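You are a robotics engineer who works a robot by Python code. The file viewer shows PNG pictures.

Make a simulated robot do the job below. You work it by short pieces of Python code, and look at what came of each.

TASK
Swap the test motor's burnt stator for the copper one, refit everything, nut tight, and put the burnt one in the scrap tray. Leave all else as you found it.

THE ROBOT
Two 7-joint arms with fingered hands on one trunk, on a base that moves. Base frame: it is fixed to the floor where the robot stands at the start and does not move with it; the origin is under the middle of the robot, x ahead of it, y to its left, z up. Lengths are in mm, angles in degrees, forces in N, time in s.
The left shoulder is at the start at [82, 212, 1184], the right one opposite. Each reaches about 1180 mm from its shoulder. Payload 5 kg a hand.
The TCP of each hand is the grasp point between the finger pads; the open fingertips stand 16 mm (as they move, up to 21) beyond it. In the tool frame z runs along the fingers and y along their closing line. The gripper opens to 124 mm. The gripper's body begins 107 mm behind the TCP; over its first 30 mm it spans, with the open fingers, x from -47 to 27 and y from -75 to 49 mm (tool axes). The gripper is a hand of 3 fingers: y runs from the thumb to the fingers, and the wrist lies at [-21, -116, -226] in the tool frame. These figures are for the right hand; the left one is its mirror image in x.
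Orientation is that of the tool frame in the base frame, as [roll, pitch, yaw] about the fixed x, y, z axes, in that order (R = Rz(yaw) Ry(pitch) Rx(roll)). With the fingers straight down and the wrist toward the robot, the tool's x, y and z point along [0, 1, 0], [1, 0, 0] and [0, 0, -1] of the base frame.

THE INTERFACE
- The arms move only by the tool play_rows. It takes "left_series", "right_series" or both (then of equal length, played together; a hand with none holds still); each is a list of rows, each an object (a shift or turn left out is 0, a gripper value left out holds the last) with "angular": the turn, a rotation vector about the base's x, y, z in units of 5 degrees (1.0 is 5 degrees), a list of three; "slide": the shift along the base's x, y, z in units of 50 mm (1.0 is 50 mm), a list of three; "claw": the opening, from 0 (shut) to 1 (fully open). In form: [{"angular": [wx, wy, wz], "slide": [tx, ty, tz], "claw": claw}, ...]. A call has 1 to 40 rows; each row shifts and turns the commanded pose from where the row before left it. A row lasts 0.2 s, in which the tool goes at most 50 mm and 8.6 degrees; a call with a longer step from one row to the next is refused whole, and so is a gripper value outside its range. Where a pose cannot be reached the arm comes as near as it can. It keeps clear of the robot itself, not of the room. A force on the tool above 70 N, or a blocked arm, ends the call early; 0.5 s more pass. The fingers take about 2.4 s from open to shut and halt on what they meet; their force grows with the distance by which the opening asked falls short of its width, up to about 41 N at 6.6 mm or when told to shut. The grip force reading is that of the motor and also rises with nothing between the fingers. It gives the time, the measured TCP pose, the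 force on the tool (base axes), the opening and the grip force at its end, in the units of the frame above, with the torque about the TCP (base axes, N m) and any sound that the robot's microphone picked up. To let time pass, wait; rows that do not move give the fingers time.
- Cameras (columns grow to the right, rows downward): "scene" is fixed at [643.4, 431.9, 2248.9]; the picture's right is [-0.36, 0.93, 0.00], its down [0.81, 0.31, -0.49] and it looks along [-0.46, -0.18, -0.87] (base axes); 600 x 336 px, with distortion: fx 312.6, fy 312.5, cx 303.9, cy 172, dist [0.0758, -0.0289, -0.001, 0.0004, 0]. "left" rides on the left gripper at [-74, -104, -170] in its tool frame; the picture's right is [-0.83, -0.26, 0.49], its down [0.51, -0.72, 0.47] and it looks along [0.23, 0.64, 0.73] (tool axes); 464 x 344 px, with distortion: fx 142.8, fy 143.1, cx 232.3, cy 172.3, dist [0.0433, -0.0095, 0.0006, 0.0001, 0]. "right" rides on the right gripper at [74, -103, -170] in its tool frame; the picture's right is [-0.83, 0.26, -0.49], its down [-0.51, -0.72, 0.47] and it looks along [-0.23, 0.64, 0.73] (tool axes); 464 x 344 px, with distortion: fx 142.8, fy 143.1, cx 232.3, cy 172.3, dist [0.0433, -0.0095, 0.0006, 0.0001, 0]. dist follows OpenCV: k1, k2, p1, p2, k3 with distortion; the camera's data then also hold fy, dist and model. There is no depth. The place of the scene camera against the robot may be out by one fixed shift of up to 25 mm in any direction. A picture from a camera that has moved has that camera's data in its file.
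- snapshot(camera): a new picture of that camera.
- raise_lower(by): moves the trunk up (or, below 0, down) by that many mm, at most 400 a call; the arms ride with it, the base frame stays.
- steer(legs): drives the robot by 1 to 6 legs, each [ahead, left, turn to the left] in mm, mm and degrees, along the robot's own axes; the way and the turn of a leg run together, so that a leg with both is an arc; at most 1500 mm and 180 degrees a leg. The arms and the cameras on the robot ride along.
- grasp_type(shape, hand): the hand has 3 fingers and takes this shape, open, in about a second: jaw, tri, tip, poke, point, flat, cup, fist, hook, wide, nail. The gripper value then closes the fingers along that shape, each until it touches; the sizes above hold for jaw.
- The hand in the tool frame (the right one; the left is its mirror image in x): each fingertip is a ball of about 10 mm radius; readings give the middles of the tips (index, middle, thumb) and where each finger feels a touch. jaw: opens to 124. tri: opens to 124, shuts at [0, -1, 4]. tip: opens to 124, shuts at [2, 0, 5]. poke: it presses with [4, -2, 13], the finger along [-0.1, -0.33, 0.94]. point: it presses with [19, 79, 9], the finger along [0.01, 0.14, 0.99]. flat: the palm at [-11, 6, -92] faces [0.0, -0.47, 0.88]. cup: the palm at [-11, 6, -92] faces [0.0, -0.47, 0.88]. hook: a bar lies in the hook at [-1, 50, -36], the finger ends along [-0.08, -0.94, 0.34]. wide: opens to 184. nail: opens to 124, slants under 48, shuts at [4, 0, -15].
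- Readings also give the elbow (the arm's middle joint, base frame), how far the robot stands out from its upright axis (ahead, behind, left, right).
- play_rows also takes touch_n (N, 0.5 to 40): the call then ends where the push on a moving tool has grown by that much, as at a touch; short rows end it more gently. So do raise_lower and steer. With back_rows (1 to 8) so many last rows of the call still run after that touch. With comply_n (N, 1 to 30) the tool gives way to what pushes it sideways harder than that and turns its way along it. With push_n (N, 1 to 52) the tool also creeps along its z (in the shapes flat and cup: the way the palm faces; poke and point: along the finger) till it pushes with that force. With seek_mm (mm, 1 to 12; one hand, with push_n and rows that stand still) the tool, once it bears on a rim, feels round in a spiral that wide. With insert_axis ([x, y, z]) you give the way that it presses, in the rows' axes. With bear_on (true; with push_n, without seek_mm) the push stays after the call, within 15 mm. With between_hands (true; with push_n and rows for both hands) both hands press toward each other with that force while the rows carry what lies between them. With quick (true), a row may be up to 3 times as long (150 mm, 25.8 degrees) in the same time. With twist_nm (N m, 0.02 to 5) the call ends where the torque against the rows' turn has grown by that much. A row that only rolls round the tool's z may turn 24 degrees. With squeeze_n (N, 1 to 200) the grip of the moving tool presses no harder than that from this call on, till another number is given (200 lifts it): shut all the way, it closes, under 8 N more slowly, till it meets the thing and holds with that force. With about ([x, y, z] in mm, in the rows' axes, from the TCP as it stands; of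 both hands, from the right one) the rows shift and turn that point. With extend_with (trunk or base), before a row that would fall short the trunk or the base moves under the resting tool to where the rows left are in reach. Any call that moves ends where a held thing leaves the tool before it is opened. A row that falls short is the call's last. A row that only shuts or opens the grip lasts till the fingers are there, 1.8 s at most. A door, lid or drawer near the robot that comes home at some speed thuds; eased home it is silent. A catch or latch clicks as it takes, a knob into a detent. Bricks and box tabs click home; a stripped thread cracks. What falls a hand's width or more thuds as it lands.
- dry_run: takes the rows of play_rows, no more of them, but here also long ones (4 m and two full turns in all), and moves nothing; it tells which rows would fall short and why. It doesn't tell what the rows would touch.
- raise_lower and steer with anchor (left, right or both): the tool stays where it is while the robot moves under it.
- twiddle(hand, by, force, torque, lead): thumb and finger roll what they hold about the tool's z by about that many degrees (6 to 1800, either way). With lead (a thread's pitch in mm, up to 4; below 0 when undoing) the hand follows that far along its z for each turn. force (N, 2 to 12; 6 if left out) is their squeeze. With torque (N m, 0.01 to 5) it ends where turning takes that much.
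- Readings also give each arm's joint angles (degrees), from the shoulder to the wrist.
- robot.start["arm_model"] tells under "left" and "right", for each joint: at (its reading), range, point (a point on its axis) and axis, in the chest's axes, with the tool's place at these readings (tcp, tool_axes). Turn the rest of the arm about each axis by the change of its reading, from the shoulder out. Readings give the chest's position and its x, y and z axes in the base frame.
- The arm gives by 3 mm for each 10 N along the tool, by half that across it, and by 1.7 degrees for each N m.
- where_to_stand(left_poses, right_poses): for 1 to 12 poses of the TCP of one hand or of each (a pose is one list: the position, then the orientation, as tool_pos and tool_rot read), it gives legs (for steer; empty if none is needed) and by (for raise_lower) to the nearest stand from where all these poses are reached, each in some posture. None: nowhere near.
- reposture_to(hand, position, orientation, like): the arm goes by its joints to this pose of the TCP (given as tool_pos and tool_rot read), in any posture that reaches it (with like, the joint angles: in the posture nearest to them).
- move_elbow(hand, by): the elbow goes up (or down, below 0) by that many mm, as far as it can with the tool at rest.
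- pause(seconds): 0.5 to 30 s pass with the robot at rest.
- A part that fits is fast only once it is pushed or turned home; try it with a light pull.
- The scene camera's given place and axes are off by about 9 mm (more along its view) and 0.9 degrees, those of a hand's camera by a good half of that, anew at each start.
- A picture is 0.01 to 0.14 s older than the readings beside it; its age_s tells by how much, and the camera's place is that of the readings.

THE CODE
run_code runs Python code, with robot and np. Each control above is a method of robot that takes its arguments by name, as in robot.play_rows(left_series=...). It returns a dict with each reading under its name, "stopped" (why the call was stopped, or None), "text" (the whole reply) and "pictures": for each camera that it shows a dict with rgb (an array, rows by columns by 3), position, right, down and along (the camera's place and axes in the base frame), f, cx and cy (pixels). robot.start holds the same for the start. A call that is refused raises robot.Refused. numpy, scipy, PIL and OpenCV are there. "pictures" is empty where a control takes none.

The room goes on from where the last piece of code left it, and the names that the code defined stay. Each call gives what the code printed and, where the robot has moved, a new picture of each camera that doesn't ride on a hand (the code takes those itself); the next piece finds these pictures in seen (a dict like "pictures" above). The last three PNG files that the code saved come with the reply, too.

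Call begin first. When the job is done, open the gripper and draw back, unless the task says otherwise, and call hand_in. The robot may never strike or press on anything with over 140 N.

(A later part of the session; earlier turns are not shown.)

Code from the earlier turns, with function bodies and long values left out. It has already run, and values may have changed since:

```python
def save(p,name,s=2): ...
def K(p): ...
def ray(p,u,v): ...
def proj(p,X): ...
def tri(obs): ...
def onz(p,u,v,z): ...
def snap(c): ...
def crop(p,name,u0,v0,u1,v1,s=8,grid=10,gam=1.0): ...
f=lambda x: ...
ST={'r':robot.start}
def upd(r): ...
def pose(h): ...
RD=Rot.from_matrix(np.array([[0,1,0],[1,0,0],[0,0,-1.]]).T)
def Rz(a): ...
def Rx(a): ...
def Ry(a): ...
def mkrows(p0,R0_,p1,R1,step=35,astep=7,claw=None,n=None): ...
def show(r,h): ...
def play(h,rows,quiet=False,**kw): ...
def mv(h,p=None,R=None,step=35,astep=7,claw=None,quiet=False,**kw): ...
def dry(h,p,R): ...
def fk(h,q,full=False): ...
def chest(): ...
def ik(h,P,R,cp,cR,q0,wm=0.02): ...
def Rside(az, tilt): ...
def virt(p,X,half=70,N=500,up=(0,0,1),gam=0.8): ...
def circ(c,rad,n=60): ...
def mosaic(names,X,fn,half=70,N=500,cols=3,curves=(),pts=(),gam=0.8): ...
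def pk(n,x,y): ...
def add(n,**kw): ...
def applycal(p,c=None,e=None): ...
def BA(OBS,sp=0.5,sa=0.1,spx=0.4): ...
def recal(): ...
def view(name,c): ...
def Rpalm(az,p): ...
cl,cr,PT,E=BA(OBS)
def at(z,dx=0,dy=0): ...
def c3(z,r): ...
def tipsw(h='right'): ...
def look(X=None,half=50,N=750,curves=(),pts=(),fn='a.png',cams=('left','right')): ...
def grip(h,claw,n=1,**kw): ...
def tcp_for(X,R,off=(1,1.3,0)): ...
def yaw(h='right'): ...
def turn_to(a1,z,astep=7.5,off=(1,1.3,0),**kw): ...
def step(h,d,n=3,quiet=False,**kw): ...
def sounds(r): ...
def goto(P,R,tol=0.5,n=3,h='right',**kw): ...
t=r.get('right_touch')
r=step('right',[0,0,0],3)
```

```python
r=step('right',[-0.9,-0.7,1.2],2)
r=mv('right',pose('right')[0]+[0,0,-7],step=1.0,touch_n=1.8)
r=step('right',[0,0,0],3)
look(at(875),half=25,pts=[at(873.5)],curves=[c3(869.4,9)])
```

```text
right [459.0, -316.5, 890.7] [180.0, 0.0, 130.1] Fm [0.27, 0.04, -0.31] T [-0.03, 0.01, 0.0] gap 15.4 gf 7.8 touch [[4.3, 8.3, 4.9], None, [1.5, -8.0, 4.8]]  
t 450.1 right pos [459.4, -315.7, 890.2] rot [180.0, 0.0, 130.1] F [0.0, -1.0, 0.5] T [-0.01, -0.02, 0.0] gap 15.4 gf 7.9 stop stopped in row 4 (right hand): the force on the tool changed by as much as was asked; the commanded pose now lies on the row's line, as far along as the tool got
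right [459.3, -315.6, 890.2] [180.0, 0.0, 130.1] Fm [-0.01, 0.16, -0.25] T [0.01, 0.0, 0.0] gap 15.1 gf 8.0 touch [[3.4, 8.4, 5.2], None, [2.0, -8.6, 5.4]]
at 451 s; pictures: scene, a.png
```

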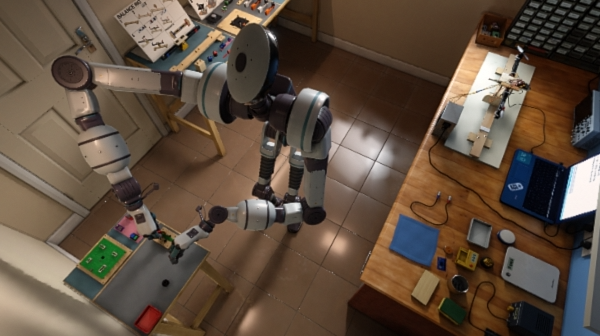

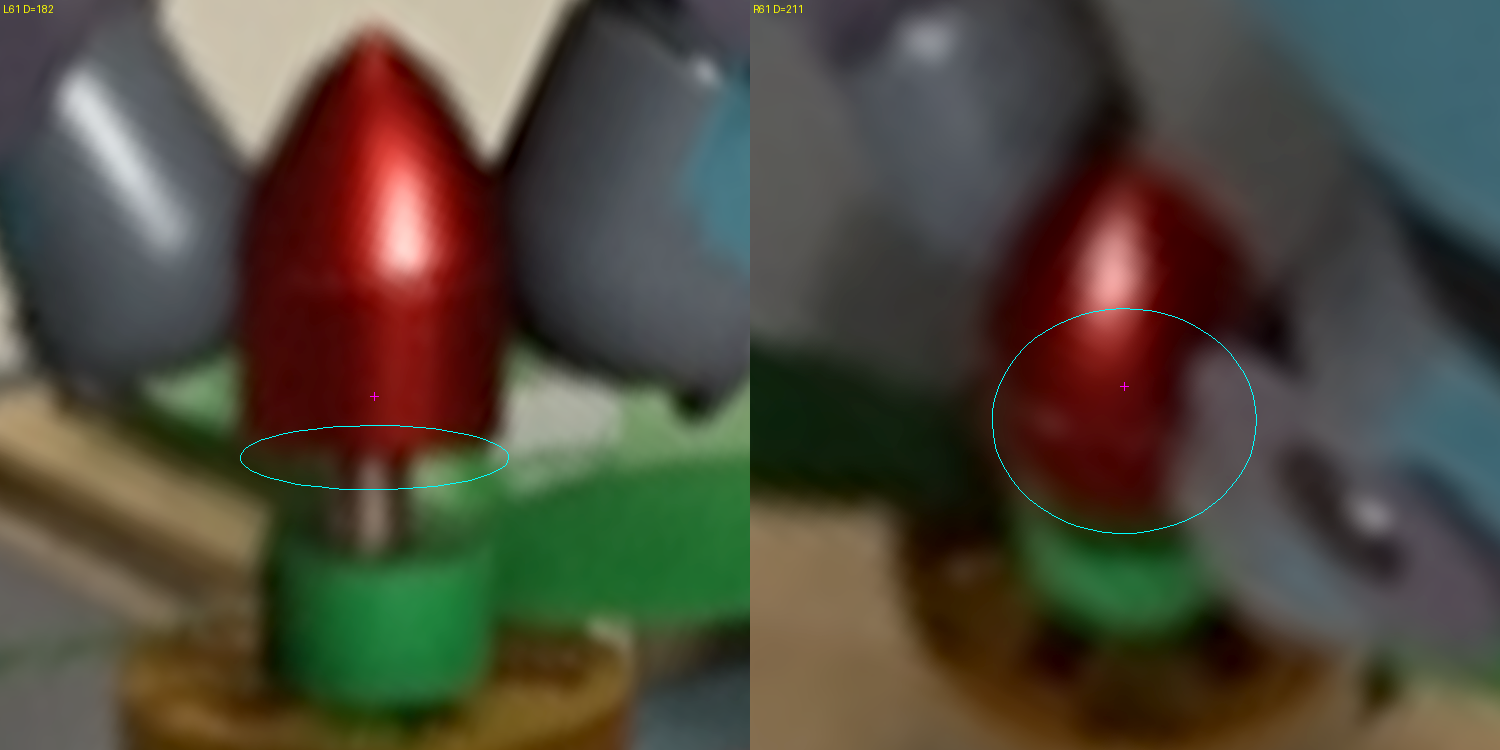

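```python
r=play('right',[{}]*8,push_n=2.5);print(r['right_mean force'],r.get('right_touch'),sounds(r))
look(at(875),half=25,pts=[at(873.5)],curves=[c3(869.4,9)])
```

```text
t 452.8 right pos [458.9, -316.0, 885.4] rot [180.0, 0.0, 130.1] F [0.2, -0.3, 3.4] T [-0.06, -0.01, -0.02] gap 15.0 gf 8.0 stop None
[0.31, -0.44, 1.18] [[3.3, 8.7, 4.1], None, [2.2, -8.9, 4.7]]
at 453 s; pictures: scene, a.png
```

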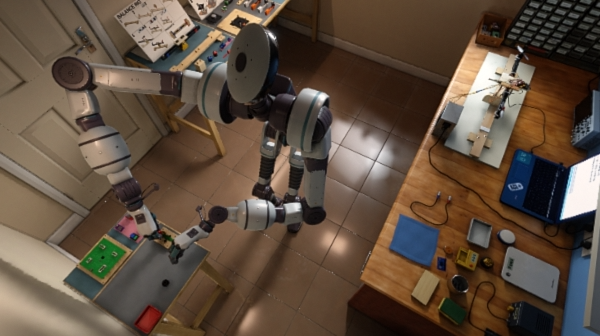

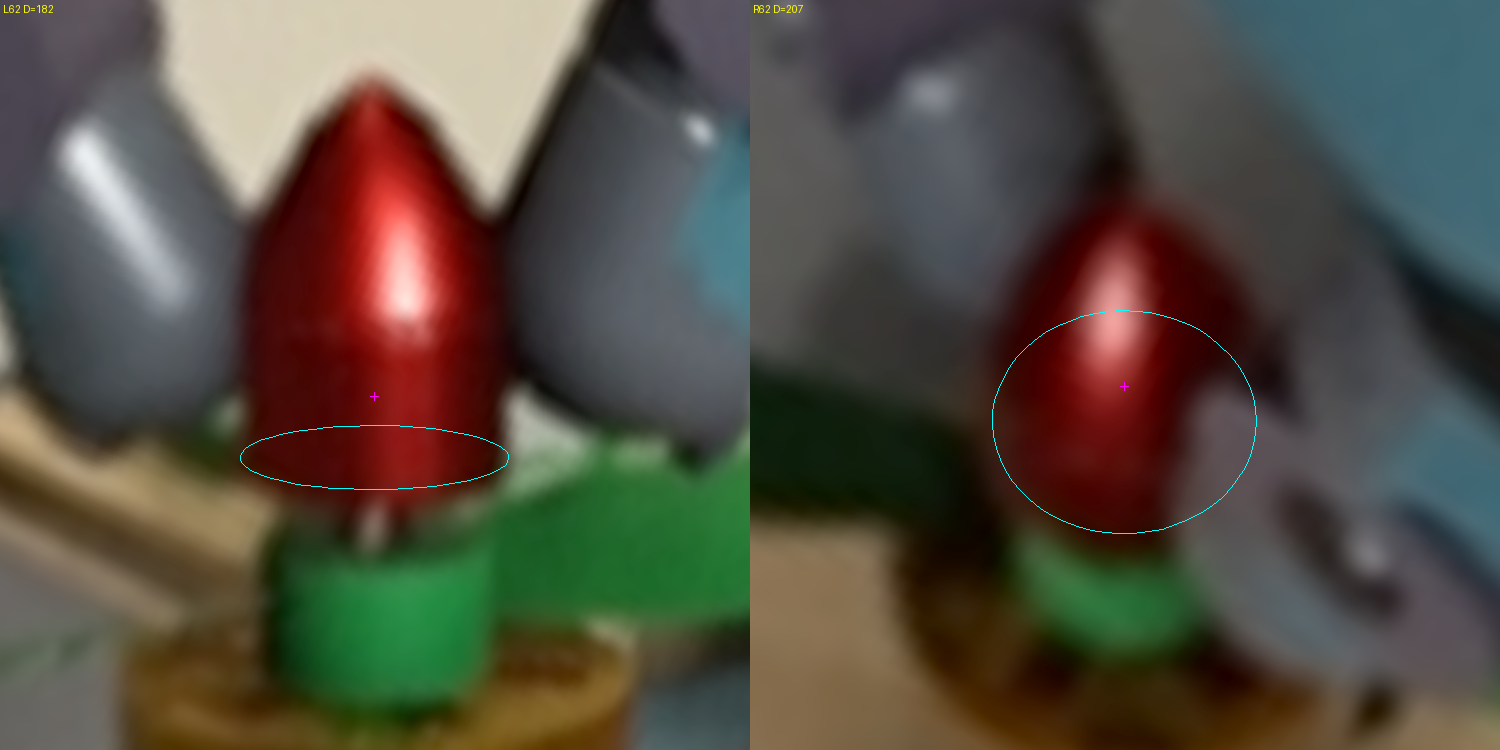

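```python
P,R=pose('right');ab=R.apply([2.7,-0.1,0])
r=play('right',[{'angular':[0,0,-1.0]}]*14,push_n=2.5,about=ab.tolist());print(r.get('right_touch'),sounds(r),r['right_joint angles'])
r=step('right',[0,0,0],3)
look(at(875),half=25,pts=[at(873.5)],curves=[c3(869.4,9)])
```

```text
t 456.0 right pos [453.6, -316.5, 885.4] rot [179.9, -0.3, 60.1] F [-3.3, -2.5, 1.1] T [0.0, 0.02, 0.03] gap 15.1 gf 7.7 stop None
[[3.1, 9.0, 4.6], None, [1.4, -10.0, 4.0]]  [-52.3, 117.8, 46.2, 129.1, -143.7, 72.4, -66.4]
right [453.4, -316.8, 885.3] [179.9, -0.1, 60.0] Fm [-2.73, -3.34, 0.83] T [-0.01, 0.02, -0.01] gap 15.1 gf 7.9 touch [[2.7, 7.8, 4.7], None, [1.9, -10.0, 4.6]]
at 457 s; pictures: scene, a.png
```

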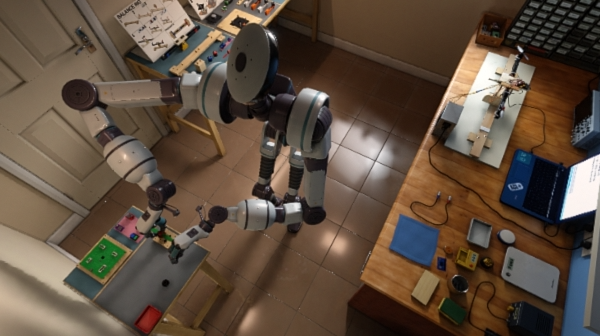

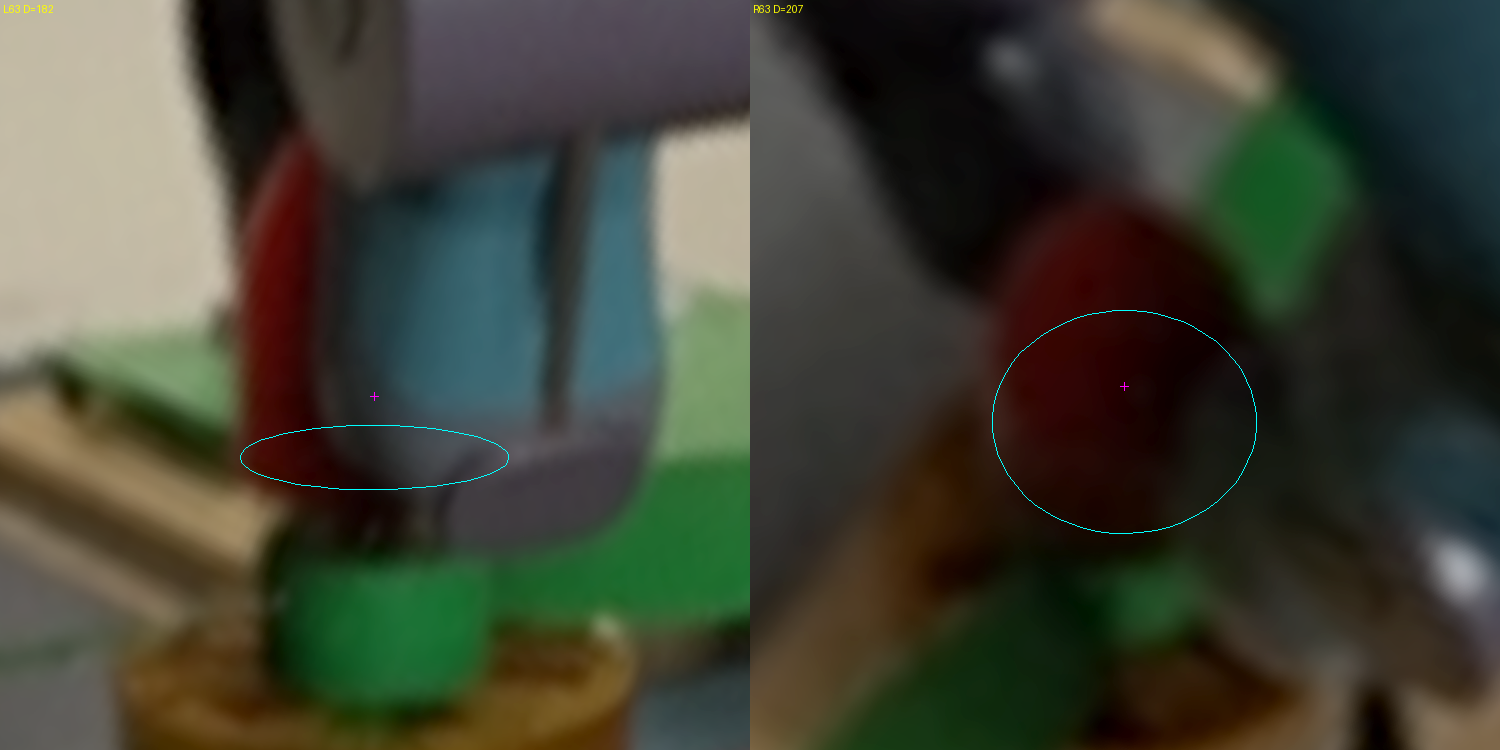

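```python
r=step('right',[-0.5,-0.6,0.3],3)
for i in range(3):
    r=step('right',[0,0,0.8],3)
    if r['right_mean force'][2]<-1.5:break
look(at(875),half=25,pts=[at(873.5)],curves=[c3(869.4,9)])
```

```text
right [455.8, -314.4, 888.4] [179.7, -0.2, 60.2] Fm [-1.01, 0.57, 4.83] T [0.06, 0.0, 0.03] gap 16.8 gf 7.8 touch [[1.8, 7.9, 5.3], None, [3.0, -10.1, 5.2]]  
right [456.0, -315.3, 887.5] [179.8, -0.2, 60.0] Fm [-0.96, 1.98, 5.84] T [0.06, 0.01, 0.02] gap 16.8 gf 8.0 touch [[2.0, 8.3, 6.0], None, [2.7, -10.8, 5.4]]  
right [455.9, -315.4, 887.8] [179.9, -0.3, 60.0] Fm [-0.15, 1.95, 3.79] T [-0.01, 0.01, 0.0] gap 16.6 gf 8.3 touch [[2.0, 8.2, 6.3], None, [2.1, -10.2, 4.9]]  
right [455.4, -315.3, 888.1] [179.9, -0.3, 60.0] Fm [-0.05, 2.81, 1.5] T [0.03, 0.03, -0.04] gap 16.2 gf 8.5 touch [[2.0, 7.6, 6.4], None, [1.5, -9.6, 4.3]]
at 461 s; pictures: scene, a.png
```

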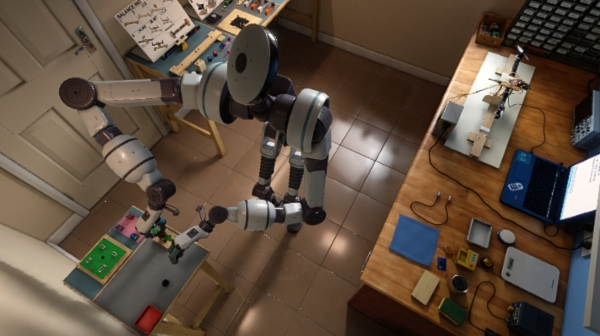

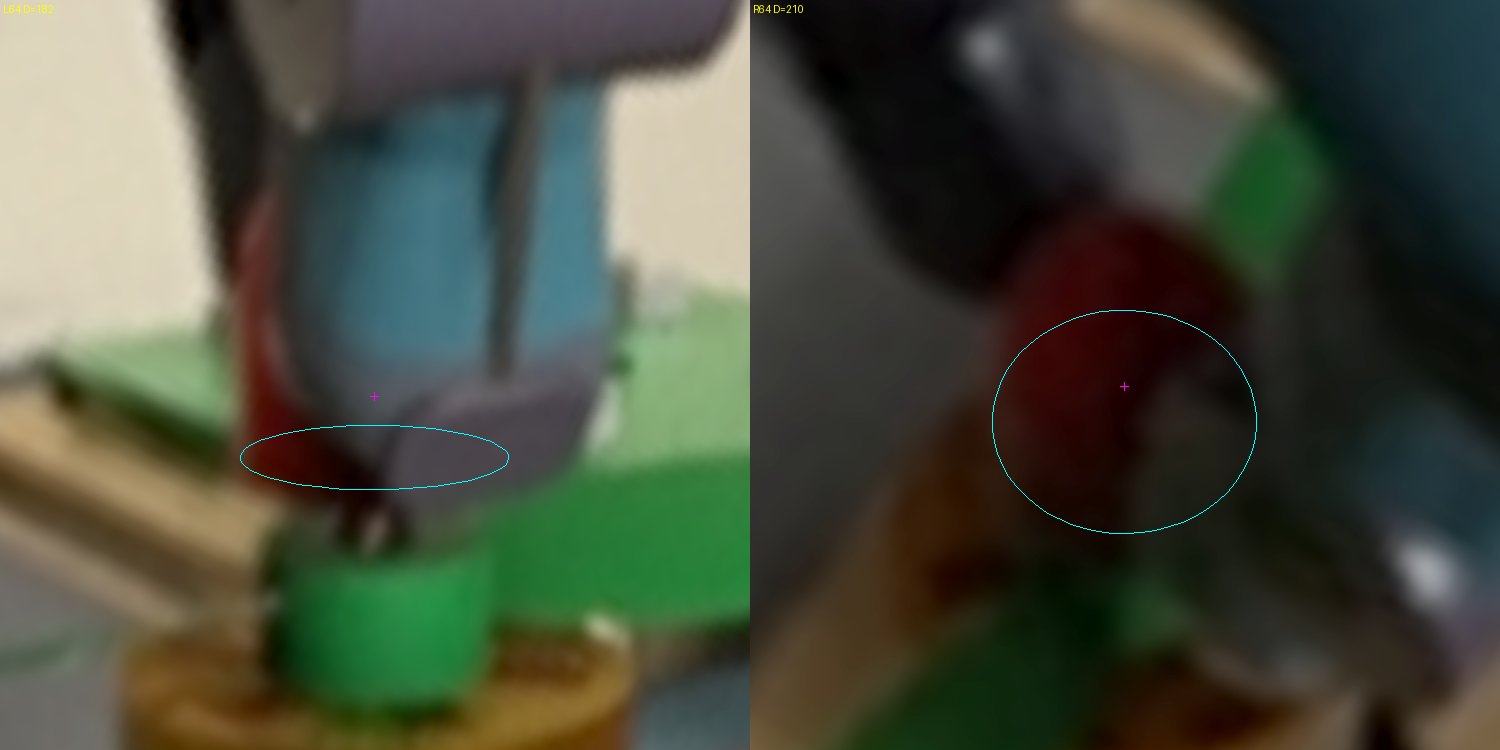

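```python
r=play('right',[{'claw':c} for c in [0.16,0.2,0.24,0.28]]+[{}]*2);print(sounds(r))
r=mv('right',pose('right')[0]+[0,0,30],step=6)
r=mv('right',[470,-350,1000],Rz(10)*RD,step=25);print(r['right_joint angles'])
ns=look(at(875),half=25,pts=[at(873.5)],curves=[c3(869.4,9)],cams=('left',))
r=mv('right',[500,-400,1060],Rz(15)*RD,step=25);print(r['right_joint angles'])
cp,cR=chest()
print(ik('right',[500,-400,1060],Rz(15)*RD,cp,cR,np.array([-20,130,5,120,20,-20,100.])))
```

```text
t 463.8 right pos [454.9, -317.2, 887.3] rot [179.9, -0.1, 60.0] F [0.0, 0.1, -0.2] T [0.01, 0.0, -0.03] gap 33.5 gf 0.1 stop None

t 465.2 right pos [454.1, -316.0, 917.8] rot [179.9, -0.1, 60.0] F [0.3, 0.2, -0.4] T [0.03, 0.0, 0.01] gap 33.5 gf 0.0 stop None
t 467.0 right pos [470.3, -350.4, 1000.3] rot [180.0, 0.6, 100.1] F [0.6, 1.1, -0.1] T [-0.01, 0.01, -0.01] gap 33.5 gf 0.1 stop None
[-27.7, 103.5, 37.3, 126.8, -121.3, 46.8, -128.1]
t 468.3 right pos [499.4, -401.7, 1058.8] rot [-179.9, -0.4, 104.5] F [-0.3, 0.7, 0.0] T [0.01, 0.01, -0.01] gap 33.5 gf 0.1 stop None
[-24.1, 100.3, 41.3, 118.7, -102.9, 47.7, -151.5]
(array([ -5.83322538, 108.9649855 ,  17.31178482, 118.842441  ,
        79.8670258 , -37.81936019,  31.53085871]), np.float64(0.021895761206883864), np.float64(25.157558997261958))
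at 468 s; pictures: scene, a.png
```

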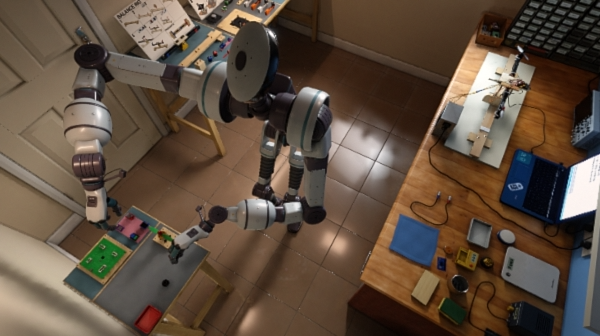

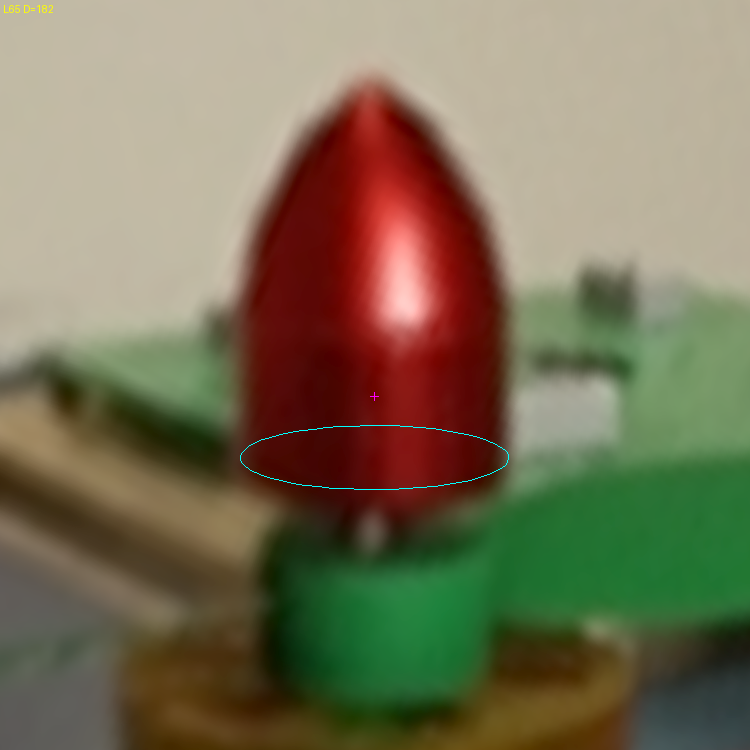

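```python
RG=Rz(15)*RD
r=mv('right',[450,-500,1070],RG,step=25);print(r['right_joint angles'])
q,e,m=ik('right',[450,-500,1070],RG,*chest(),np.array([-10,120,5,120,60,-20,50.]));print(q.round(),e,m)
r=upd(robot.reposture_to(hand='right',position=[450,-500,1070],orientation=[180,0,105],like=q.round(1).tolist()));show(r,'right');print(r['right_joint angles'])
r=mv('right',[460,-330,980],RG,step=25);print(r['right_joint angles'])
AX=np.array([456.2,-313.7])
r=mv('right',tcp_for(at(915),RG),RG,step=20)
r=goto(tcp_for(at(905),RG),RG,n=2)
r=mv('right',tcp_for(at(880),RG),RG,step=4,touch_n=3);print(r['right_joint angles'])
look(at(875),half=30)
```

```text
t 469.7 right pos [450.9, -498.9, 1070.3] rot [179.8, 0.0, 105.0] F [-0.1, -0.2, 0.1] T [0.0, 0.01, 0.0] gap 33.5 gf 0.0 stop None
[-16.8, 84.2, 44.1, 117.3, -97.8, 59.0, -170.5]
[ 38. 102. -23. 117.  91. -42.  11.] 0.010681461596473653 26.80109508429959
t 475.5 right pos [449.5, -499.9, 1069.9] rot [179.9, -0.1, 105.1] F [0.3, -0.2, 0.3] T [-0.01, -0.01, 0.01] gap 33.7 gf 0.0 stop None
[38.8, 102.5, -23.2, 117.3, 91.3, -41.8, 10.4]
t 477.7 right pos [460.9, -329.9, 981.0] rot [180.0, 0.1, 104.8] F [-1.4, 0.1, -0.6] T [0.01, 0.02, -0.01] gap 33.7 gf 0.0 stop None
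[43.3, 69.0, -21.3, 127.7, 56.4, -69.7, 30.1]
t 479.0 right pos [454.0, -316.3, 914.5] rot [-179.9, -0.1, 105.3] F [-0.8, 0.2, -0.4] T [-0.03, -0.01, 0.01] gap 33.7 gf 0.1 stop None
t 480.0 right pos [454.1, -314.0, 904.5] rot [-179.9, 0.0, 104.8] F [-0.1, -0.3, 0.2] T [0.02, 0.0, 0.02] gap 33.7 gf 0.1 stop None
t 481.9 right pos [456.6, -315.6, 878.9] rot [-179.8, 0.0, 105.3] F [0.4, 0.8, -0.3] T [0.03, -0.05, -0.01] gap 33.7 gf 0.1 stop None
[36.4, 65.2, -26.1, 124.9, 46.1, -62.5, 30.7]
at 482 s; pictures: scene, a.png
```

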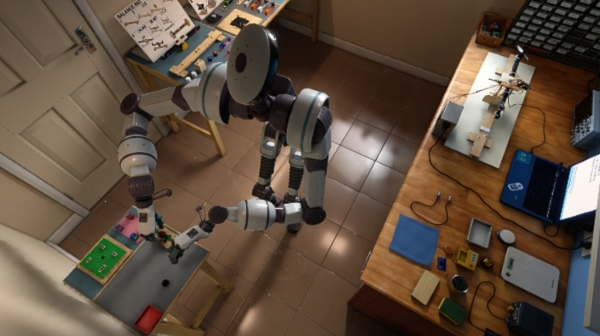

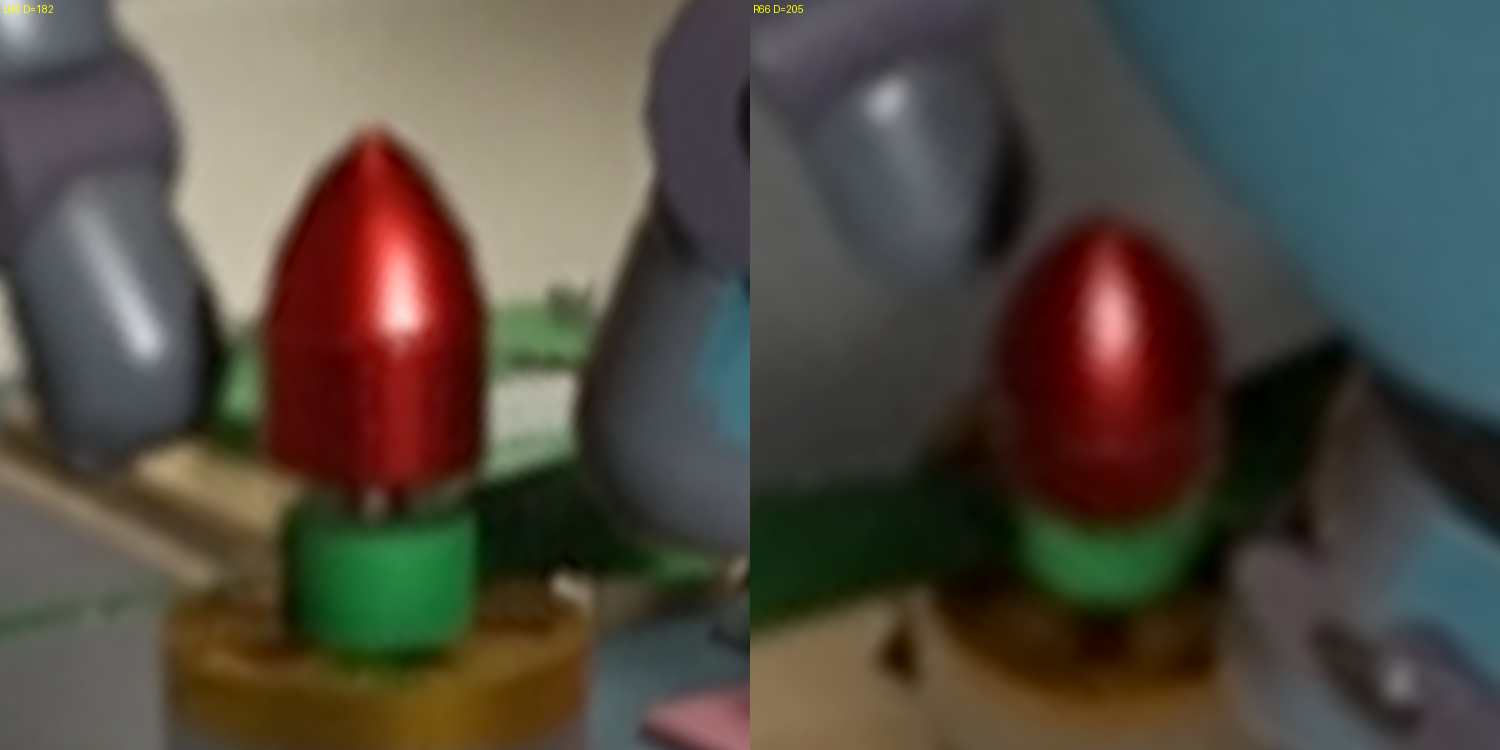

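```python
r=step('right',[0.3,1.5,2.5],2)
r=grip('right',0,3,squeeze_n=6);print(r.get('right_touch'),r['right_mean force'])
view('Lo','left')
r=upd(robot.twiddle(hand='right',by=720,force=6,lead=1.0,torque=0.12));show(r,'right');print(r['text'].split('chest axes')[1],r['right_joint angles'])
view('Lp','left');view('Rp','right')
mosaic(['Lo','Lp','Rp'],at(875),'a.png',half=30,N=600,curves=[c3(869.4,9),c3(864.3,9)])
```

```text
right [456.3, -313.7, 882.5] [-179.8, 0.0, 105.3] Fm [-0.1, -0.28, 0.43] T [0.06, -0.01, 0.0] gap 33.7 gf 0.1 touch None  
t 484.8 right pos [456.0, -313.9, 882.5] rot [-179.9, 0.0, 105.3] F [-1.9, -0.5, 0.4] T [0.01, -0.04, 0.01] gap 12.5 gf 6.4 stop None
[[2.8, 8.9, 5.1], None, [-0.2, -8.8, 3.0]] [-1.1, -0.33, 0.07]
t 517.0 right pos [456.2, -312.6, 880.1] rot [-179.8, 0.0, 105.3] F [-0.3, 0.6, -0.2] T [0.01, -0.02, 0.0] gap 15.8 gf 0.1 stop None
: [[0.921, -0.0002, -0.3895], [0.0002, 1.0, 0.0], [0.3895, -0.0001, 0.921]]
fingers rolled: 718.0
strokes: 16 [36.6, 65.0, -26.1, 125.0, 45.9, -62.8, 30.7]
at 517 s; pictures: scene, a.png
```

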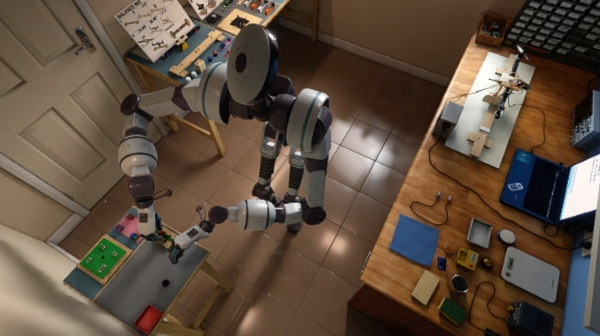

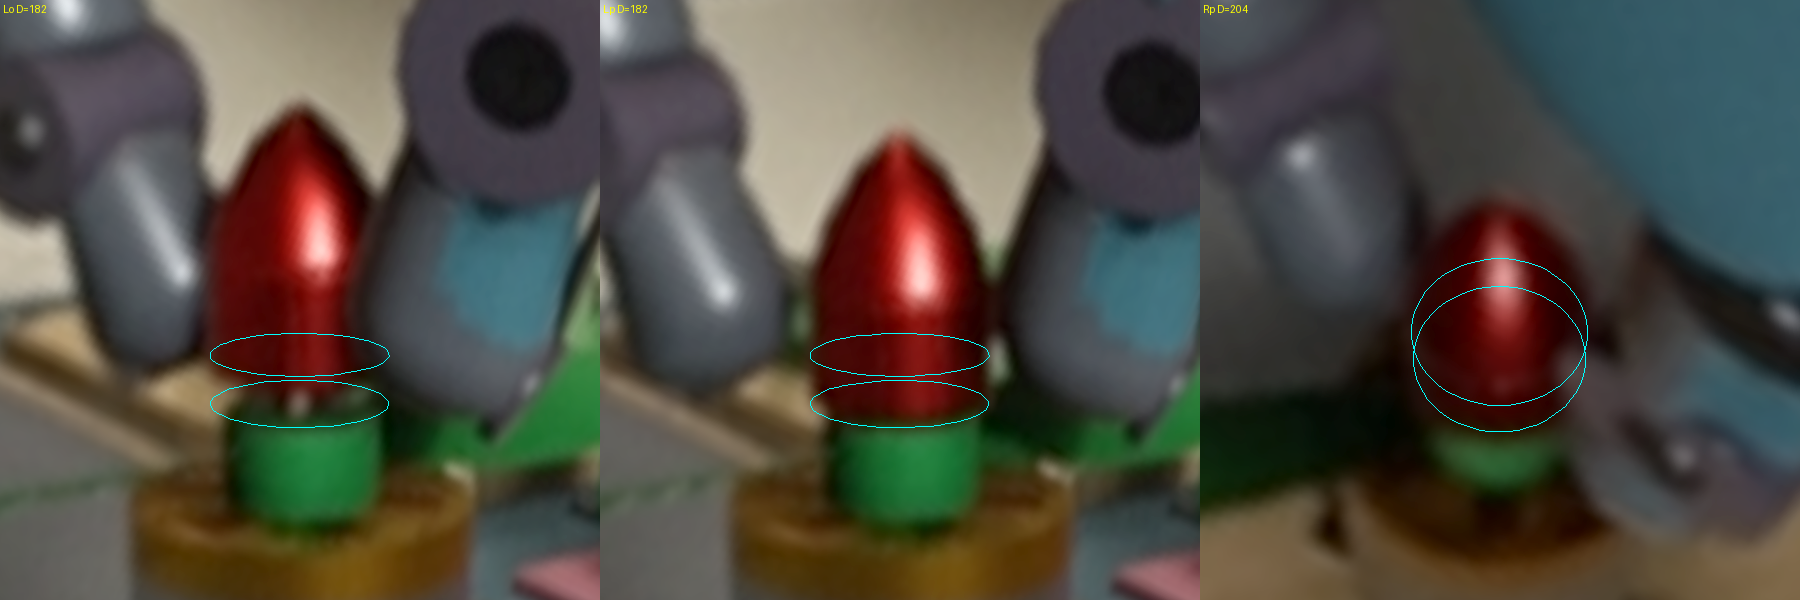

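```python
r=step('right',[0,-0.6,-1],1)
r=upd(robot.twiddle(hand='right',by=720,force=7,lead=1.0,torque=0.12));show(r,'right');print(r['text'].split('chest axes')[1],r['right_joint angles'])
view('Lq','left');view('Rq','right')
mosaic(['Lp','Lq','L11'],at(875),'a.png',half=30,N=600,curves=[c3(869.4,9),c3(864.3,9)],pts=[at(891)])
```

```text
right [456.8, -313.5, 880.0] [-179.8, 0.0, 105.3] Fm None T [0.01, -0.03, 0.05] gap 22.2 gf 0.0 touch None  
t 569.0 right pos [443.6, -307.0, 881.4] rot [-180.0, 0.1, 159.2] F [-2.4, -0.3, 0.3] T [0.0, 0.05, 0.02] gap 0.0 gf 13.3 stop the grip shut on nothing
: [[0.9212, 0.0, -0.3892], [0.0, 1.0, -0.0001], [0.3892, 0.0001, 0.9212]]
fingers rolled: 425.0
strokes: 9
stopped: the grip shut on nothing [44.8, 64.2, -29.4, 112.3, 89.2, -64.9, -40.8]
at 569 s; pictures: scene, a.png
```

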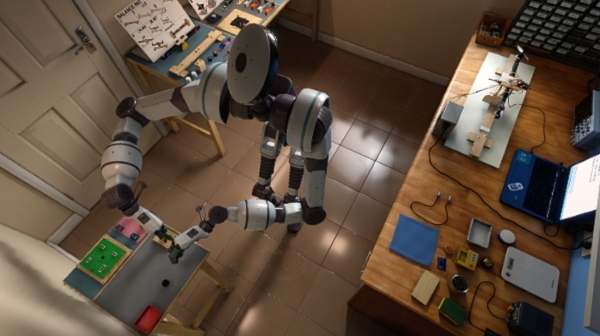

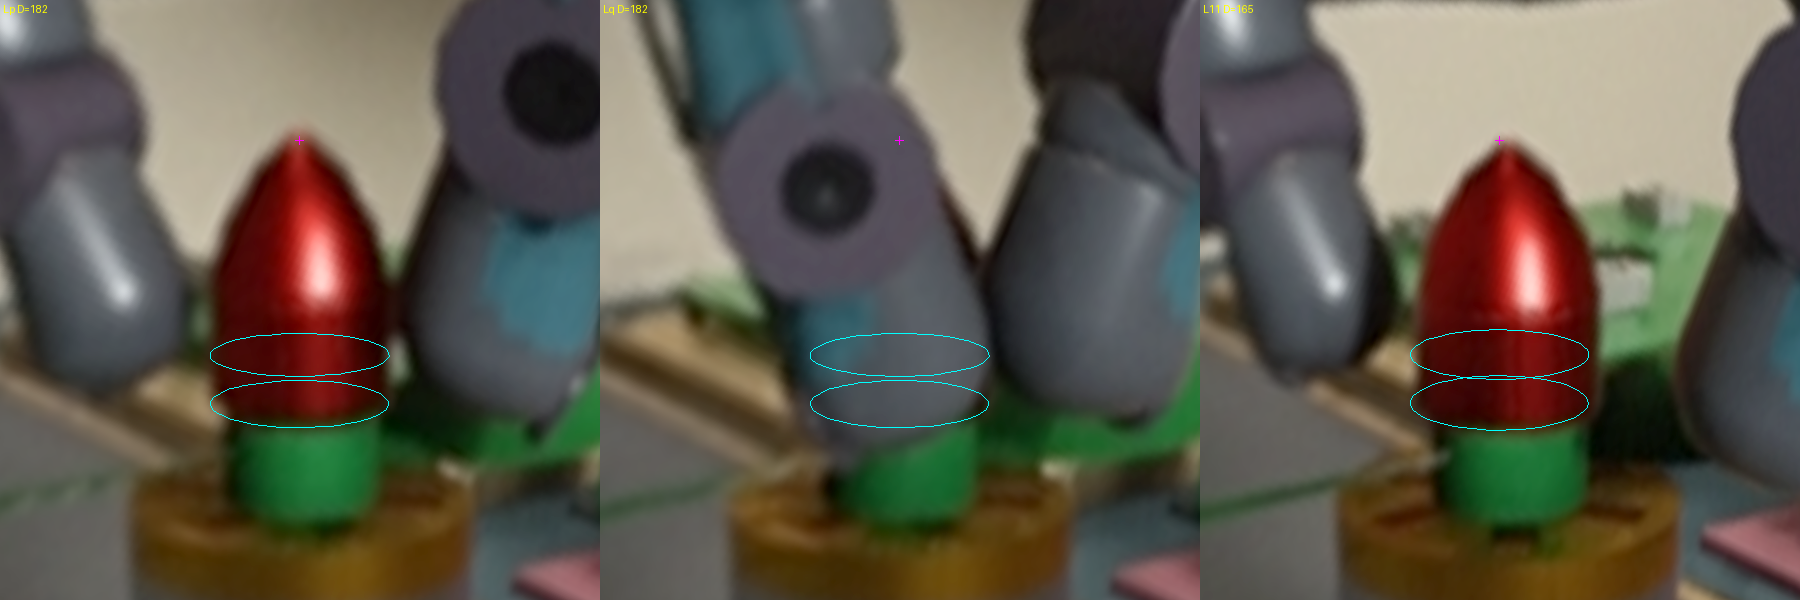

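```python
r=step('right',[-2,1,1],1)
r=mv('right',pose('right')[0]+[0,0,40],step=8,touch_n=5)
r=grip('right',0.28,1)
r=mv('right',tcp_for(at(920),RG),RG,step=10,astep=6)
view('Lr','left');view('Rr','right')
mosaic(['Lp','Lr','L11'],at(875),'a.png',half=30,N=600,curves=[c3(869.4,9),c3(864.3,9)],pts=[at(891)])
mosaic(['Lr','Rr'],at(860),'b.png',half=95,N=750,curves=[[PT['TL'],PT['TR']]])
```

```text
right [442.7, -307.3, 880.7] [-180.0, 0.0, 159.2] Fm None T [-0.02, 0.01, -0.02] gap 0.0 gf 8.7 touch None stopped in row 2 (right hand): the held thing left the tool; the commanded pose is now the measured one 
t 572.1 right pos [441.8, -306.8, 921.6] rot [-180.0, 0.1, 159.2] F [-0.2, -0.7, -0.2] T [-0.01, 0.01, -0.04] gap 0.0 gf 6.0 stop None
t 573.6 right pos [441.6, -306.9, 921.2] rot [-180.0, 0.0, 159.2] F [0.2, 0.3, 0.9] T [0.03, 0.0, 0.01] gap 37.1 gf 0.1 stop None
t 576.0 right pos [456.3, -314.9, 920.0] rot [-179.7, 0.0, 104.9] F [0.5, 0.4, -0.7] T [-0.01, 0.03, 0.04] gap 37.1 gf 0.0 stop None
at 576 s; pictures: scene, a.png, b.png
```

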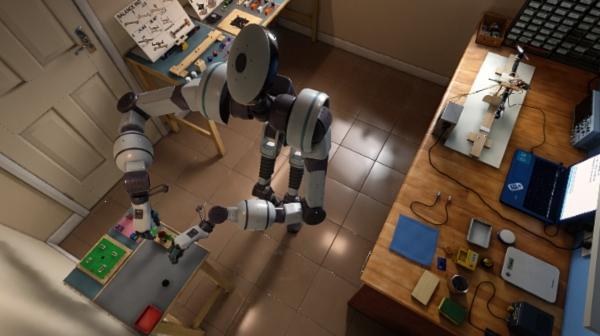

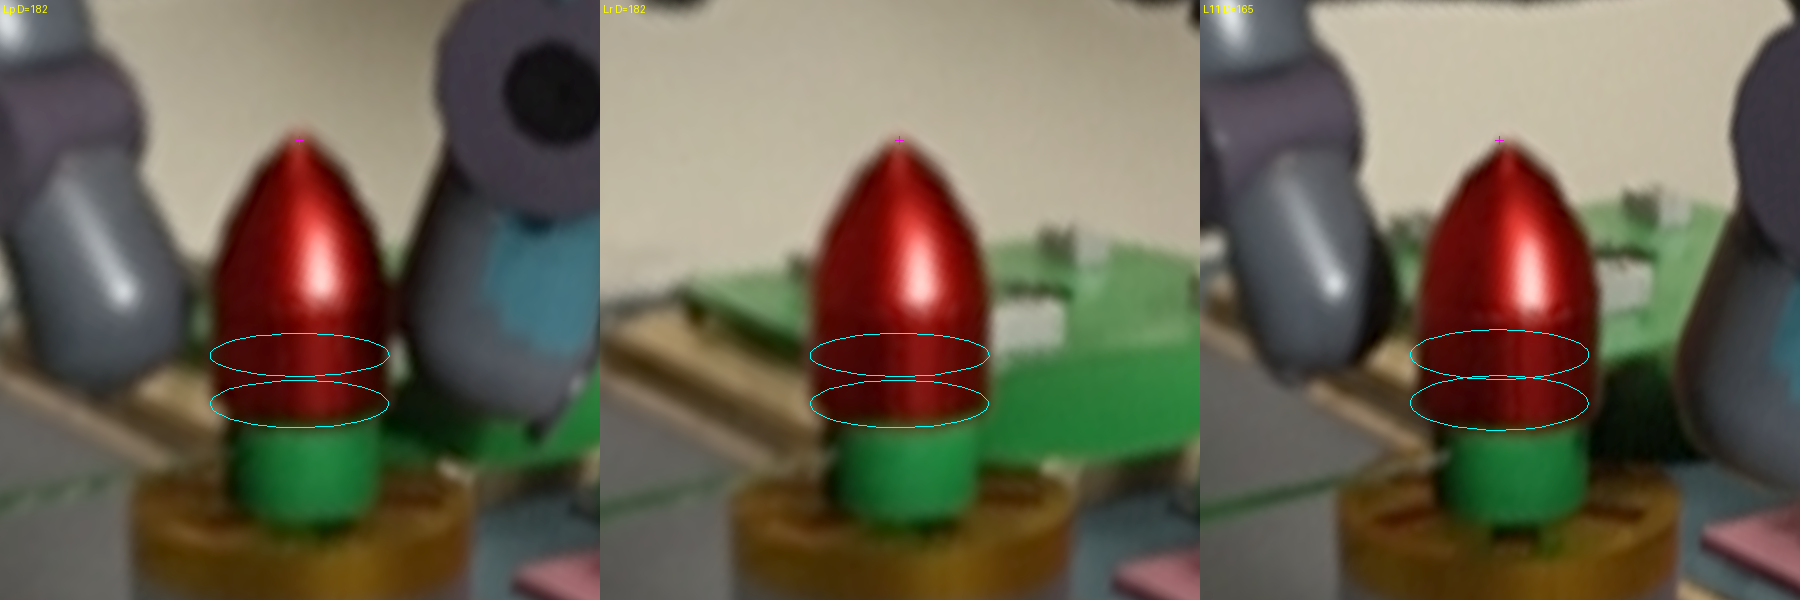

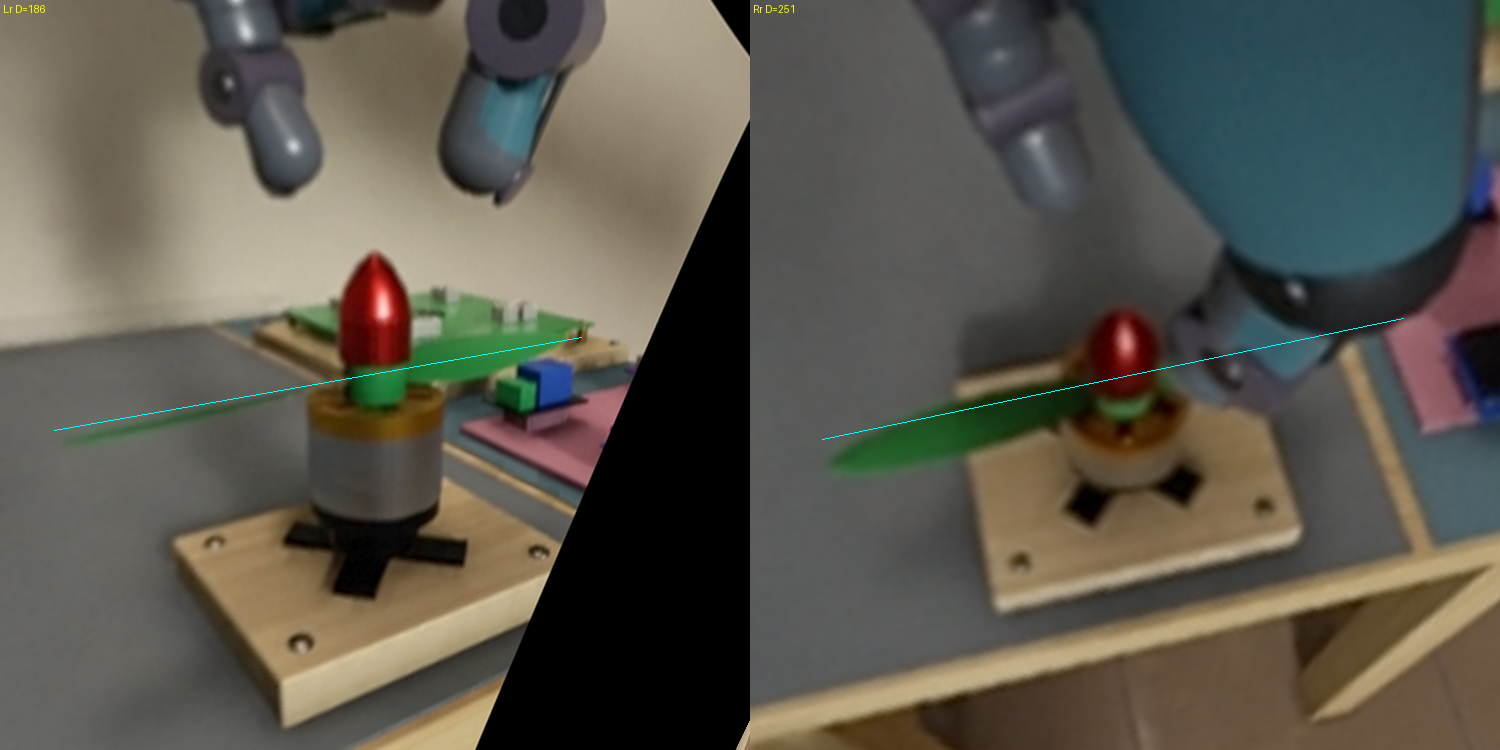

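```python
RT=Rz(35)*RD;OFFT2=(1.5,0.8,0)
r=goto(tcp_for(at(900),RT,OFFT2),RT,n=3)
r=mv('right',tcp_for(at(876),RT,OFFT2),RT,step=4,touch_n=3)
r=grip('right',0,3,squeeze_n=10);print(r.get('right_touch'),r['right_mean force'])
look(at(875),half=30)
```

```text
t 578.2 right pos [457.0, -313.3, 900.8] rot [179.8, -0.4, 125.5] F [-0.1, -0.2, 0.4] T [-0.02, -0.01, -0.01] gap 37.1 gf 0.1 stop None
t 580.1 right pos [456.7, -315.7, 877.8] rot [-179.9, 0.2, 124.8] F [0.3, 0.0, 0.3] T [-0.03, 0.0, 0.02] gap 37.1 gf 0.0 stop None
t 582.4 right pos [456.9, -315.9, 877.8] rot [-180.0, 0.2, 124.8] F [1.0, -0.5, -0.5] T [0.01, -0.04, -0.01] gap 15.3 gf 9.9 stop None
[[2.9, 10.4, 5.4], None, [3.1, -8.4, 2.8]] [0.42, -0.21, 0.22]
at 582 s; pictures: scene, a.png
```

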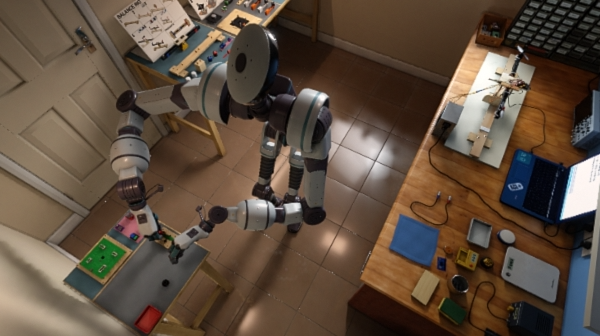

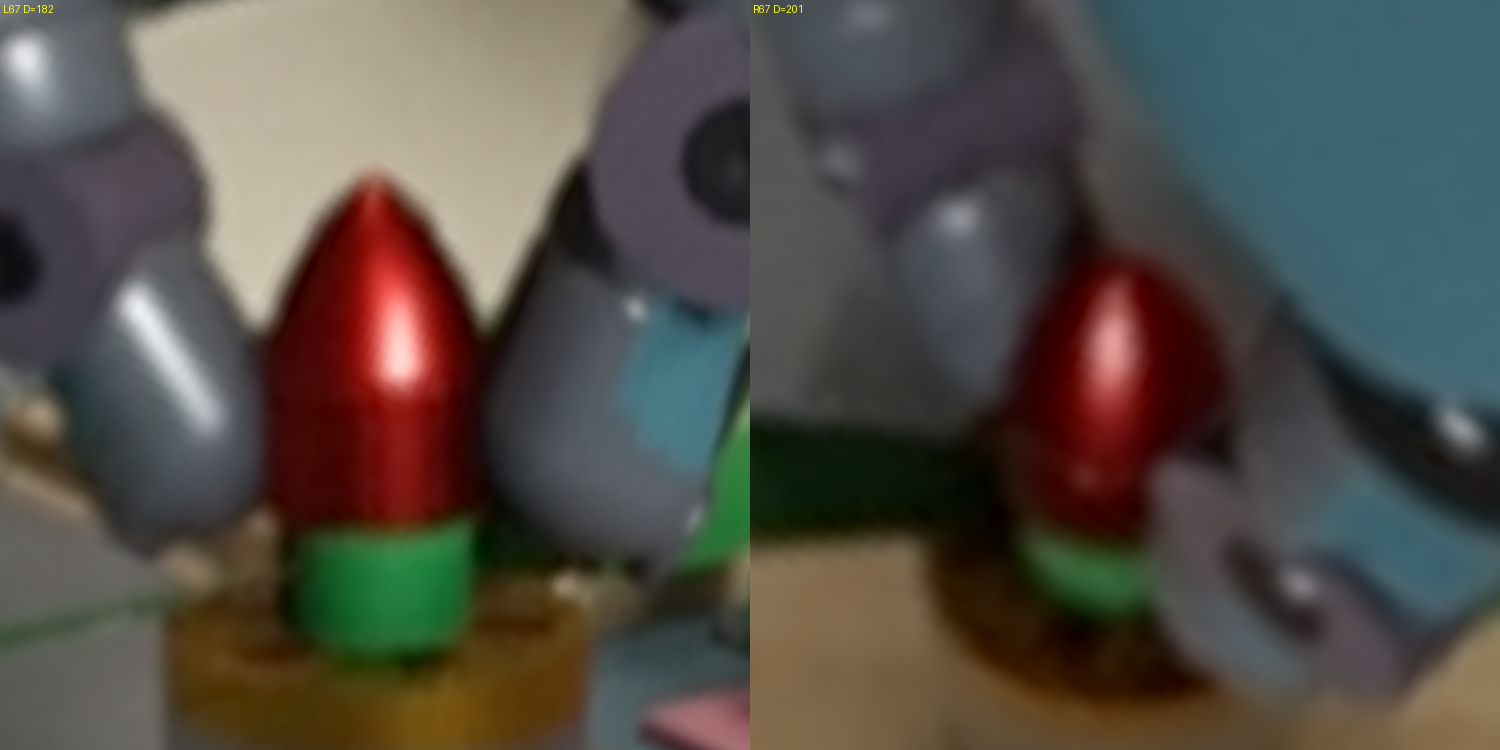

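```python
def tq(n=4):
    T=[];F=[]
    for i in range(n):
        r=play('right',[{}],quiet=True);T.append(r['right_torque']);F.append(r['right_contact_force'])
    return np.mean(T,0),np.mean(F,0)
r=step('right',[0,0,-1],1)
r=grip('right',0,2,squeeze_n=30);print(r.get('right_touch'))
print(tq())
def tighten(nmax=12,lim=0.24,da=5):
    for i in range(nmax):
        P,R=pose('right');t=ST['r']['right_touch'];c=(np.array(t[0])+t[2])/2*[1,1,0];ab=R.apply(c)
        r=play('right',[{'angular':[0,0,-da/10]}]*2,twist_nm=0.25,about=ab.tolist(),quiet=True)
        T,F=tq();r=ST['r'];Tz=T[2]-np.cross(ab/1000,F)[2]
        print(round(yaw(),1),r['right_tool_pos'],'Tz',round(Tz,3),'F',F.round(1),r['right_touch'],r['right_fingertips'][0],r['right_fingertips'][2],r['right_grasp_force'],r['stopped'] or '',sounds(r))
        if Tz>lim or r['stopped'] or not(r['right_touch'][0] and r['right_touch'][2]):break
tighten(10)
look(at(875),half=30)
```

```text
right [457.0, -316.0, 877.5] [-180.0, 0.2, 124.8] Fm None T [0.0, -0.02, -0.02] gap 15.4 gf 9.8 touch [[2.7, 11.0, 5.3], None, [2.4, -7.7, 2.9]]  
t 584.0 right pos [456.8, -316.6, 876.1] rot [-179.7, 0.1, 124.6] F [1.5, -4.2, 0.8] T [0.05, -0.04, -0.07] gap 13.8 gf 29.7 stop None
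[[3.7, 11.6, 5.6], None, [1.9, -6.7, 1.8]]
(array([ 0.045 , -0.0775, -0.0825]), array([ 2.4  , -4.025,  0.9  ]))
29.8 [456.7, -318.3, 876.1] Tz 0.004 F [ 2.5 -4.5 -0.1] [[4.7, 10.7, 5.1], None, [3.0, -7.4, 2.3]] [4.0, 16.9, 4.4] [-0.1, -12.7, 2.6] 29.8  
24.9 [457.5, -318.9, 874.6] Tz 0.059 F [ 3.4 -5.   1.1] [[4.6, 10.0, 5.4], None, [3.8, -6.5, 2.4]] [3.1, 16.2, 4.7] [-0.3, -12.6, 2.9] 30.5  
19.7 [457.1, -318.8, 874.7] Tz 0.119 F [ 3.5 -8.6  1. ] [[3.8, 9.8, 4.5], None, [2.7, -6.7, 2.2]] [3.1, 16.2, 4.7] [-0.9, -13.1, 3.8] 29.9  
14.6 [455.8, -321.4, 875.0] Tz 0.179 F [ 3.1 -9.   1.2] [[4.1, 9.9, 5.4], None, [5.0, -7.0, 1.9]] [3.1, 16.2, 4.7] [0.1, -13.5, 2.9] 30.3  
10.1 [455.6, -321.9, 875.6] Tz 0.195 F [  2.5 -10.1   1.2] [[4.5, 10.2, 3.6], None, [4.6, -7.9, 3.3]] [1.6, 16.3, 3.5] [0.9, -13.5, 2.6] 30.0  
4.2 [458.9, -326.8, 874.4] Tz -0.123 F [  9.1 -21.3   0.5] [[5.7, 7.0, 2.5], None, None] [4.1, 9.7, 3.1] [-4.3, 6.7, -5.1] 29.6
at 598 s; pictures: scene, a.png
```

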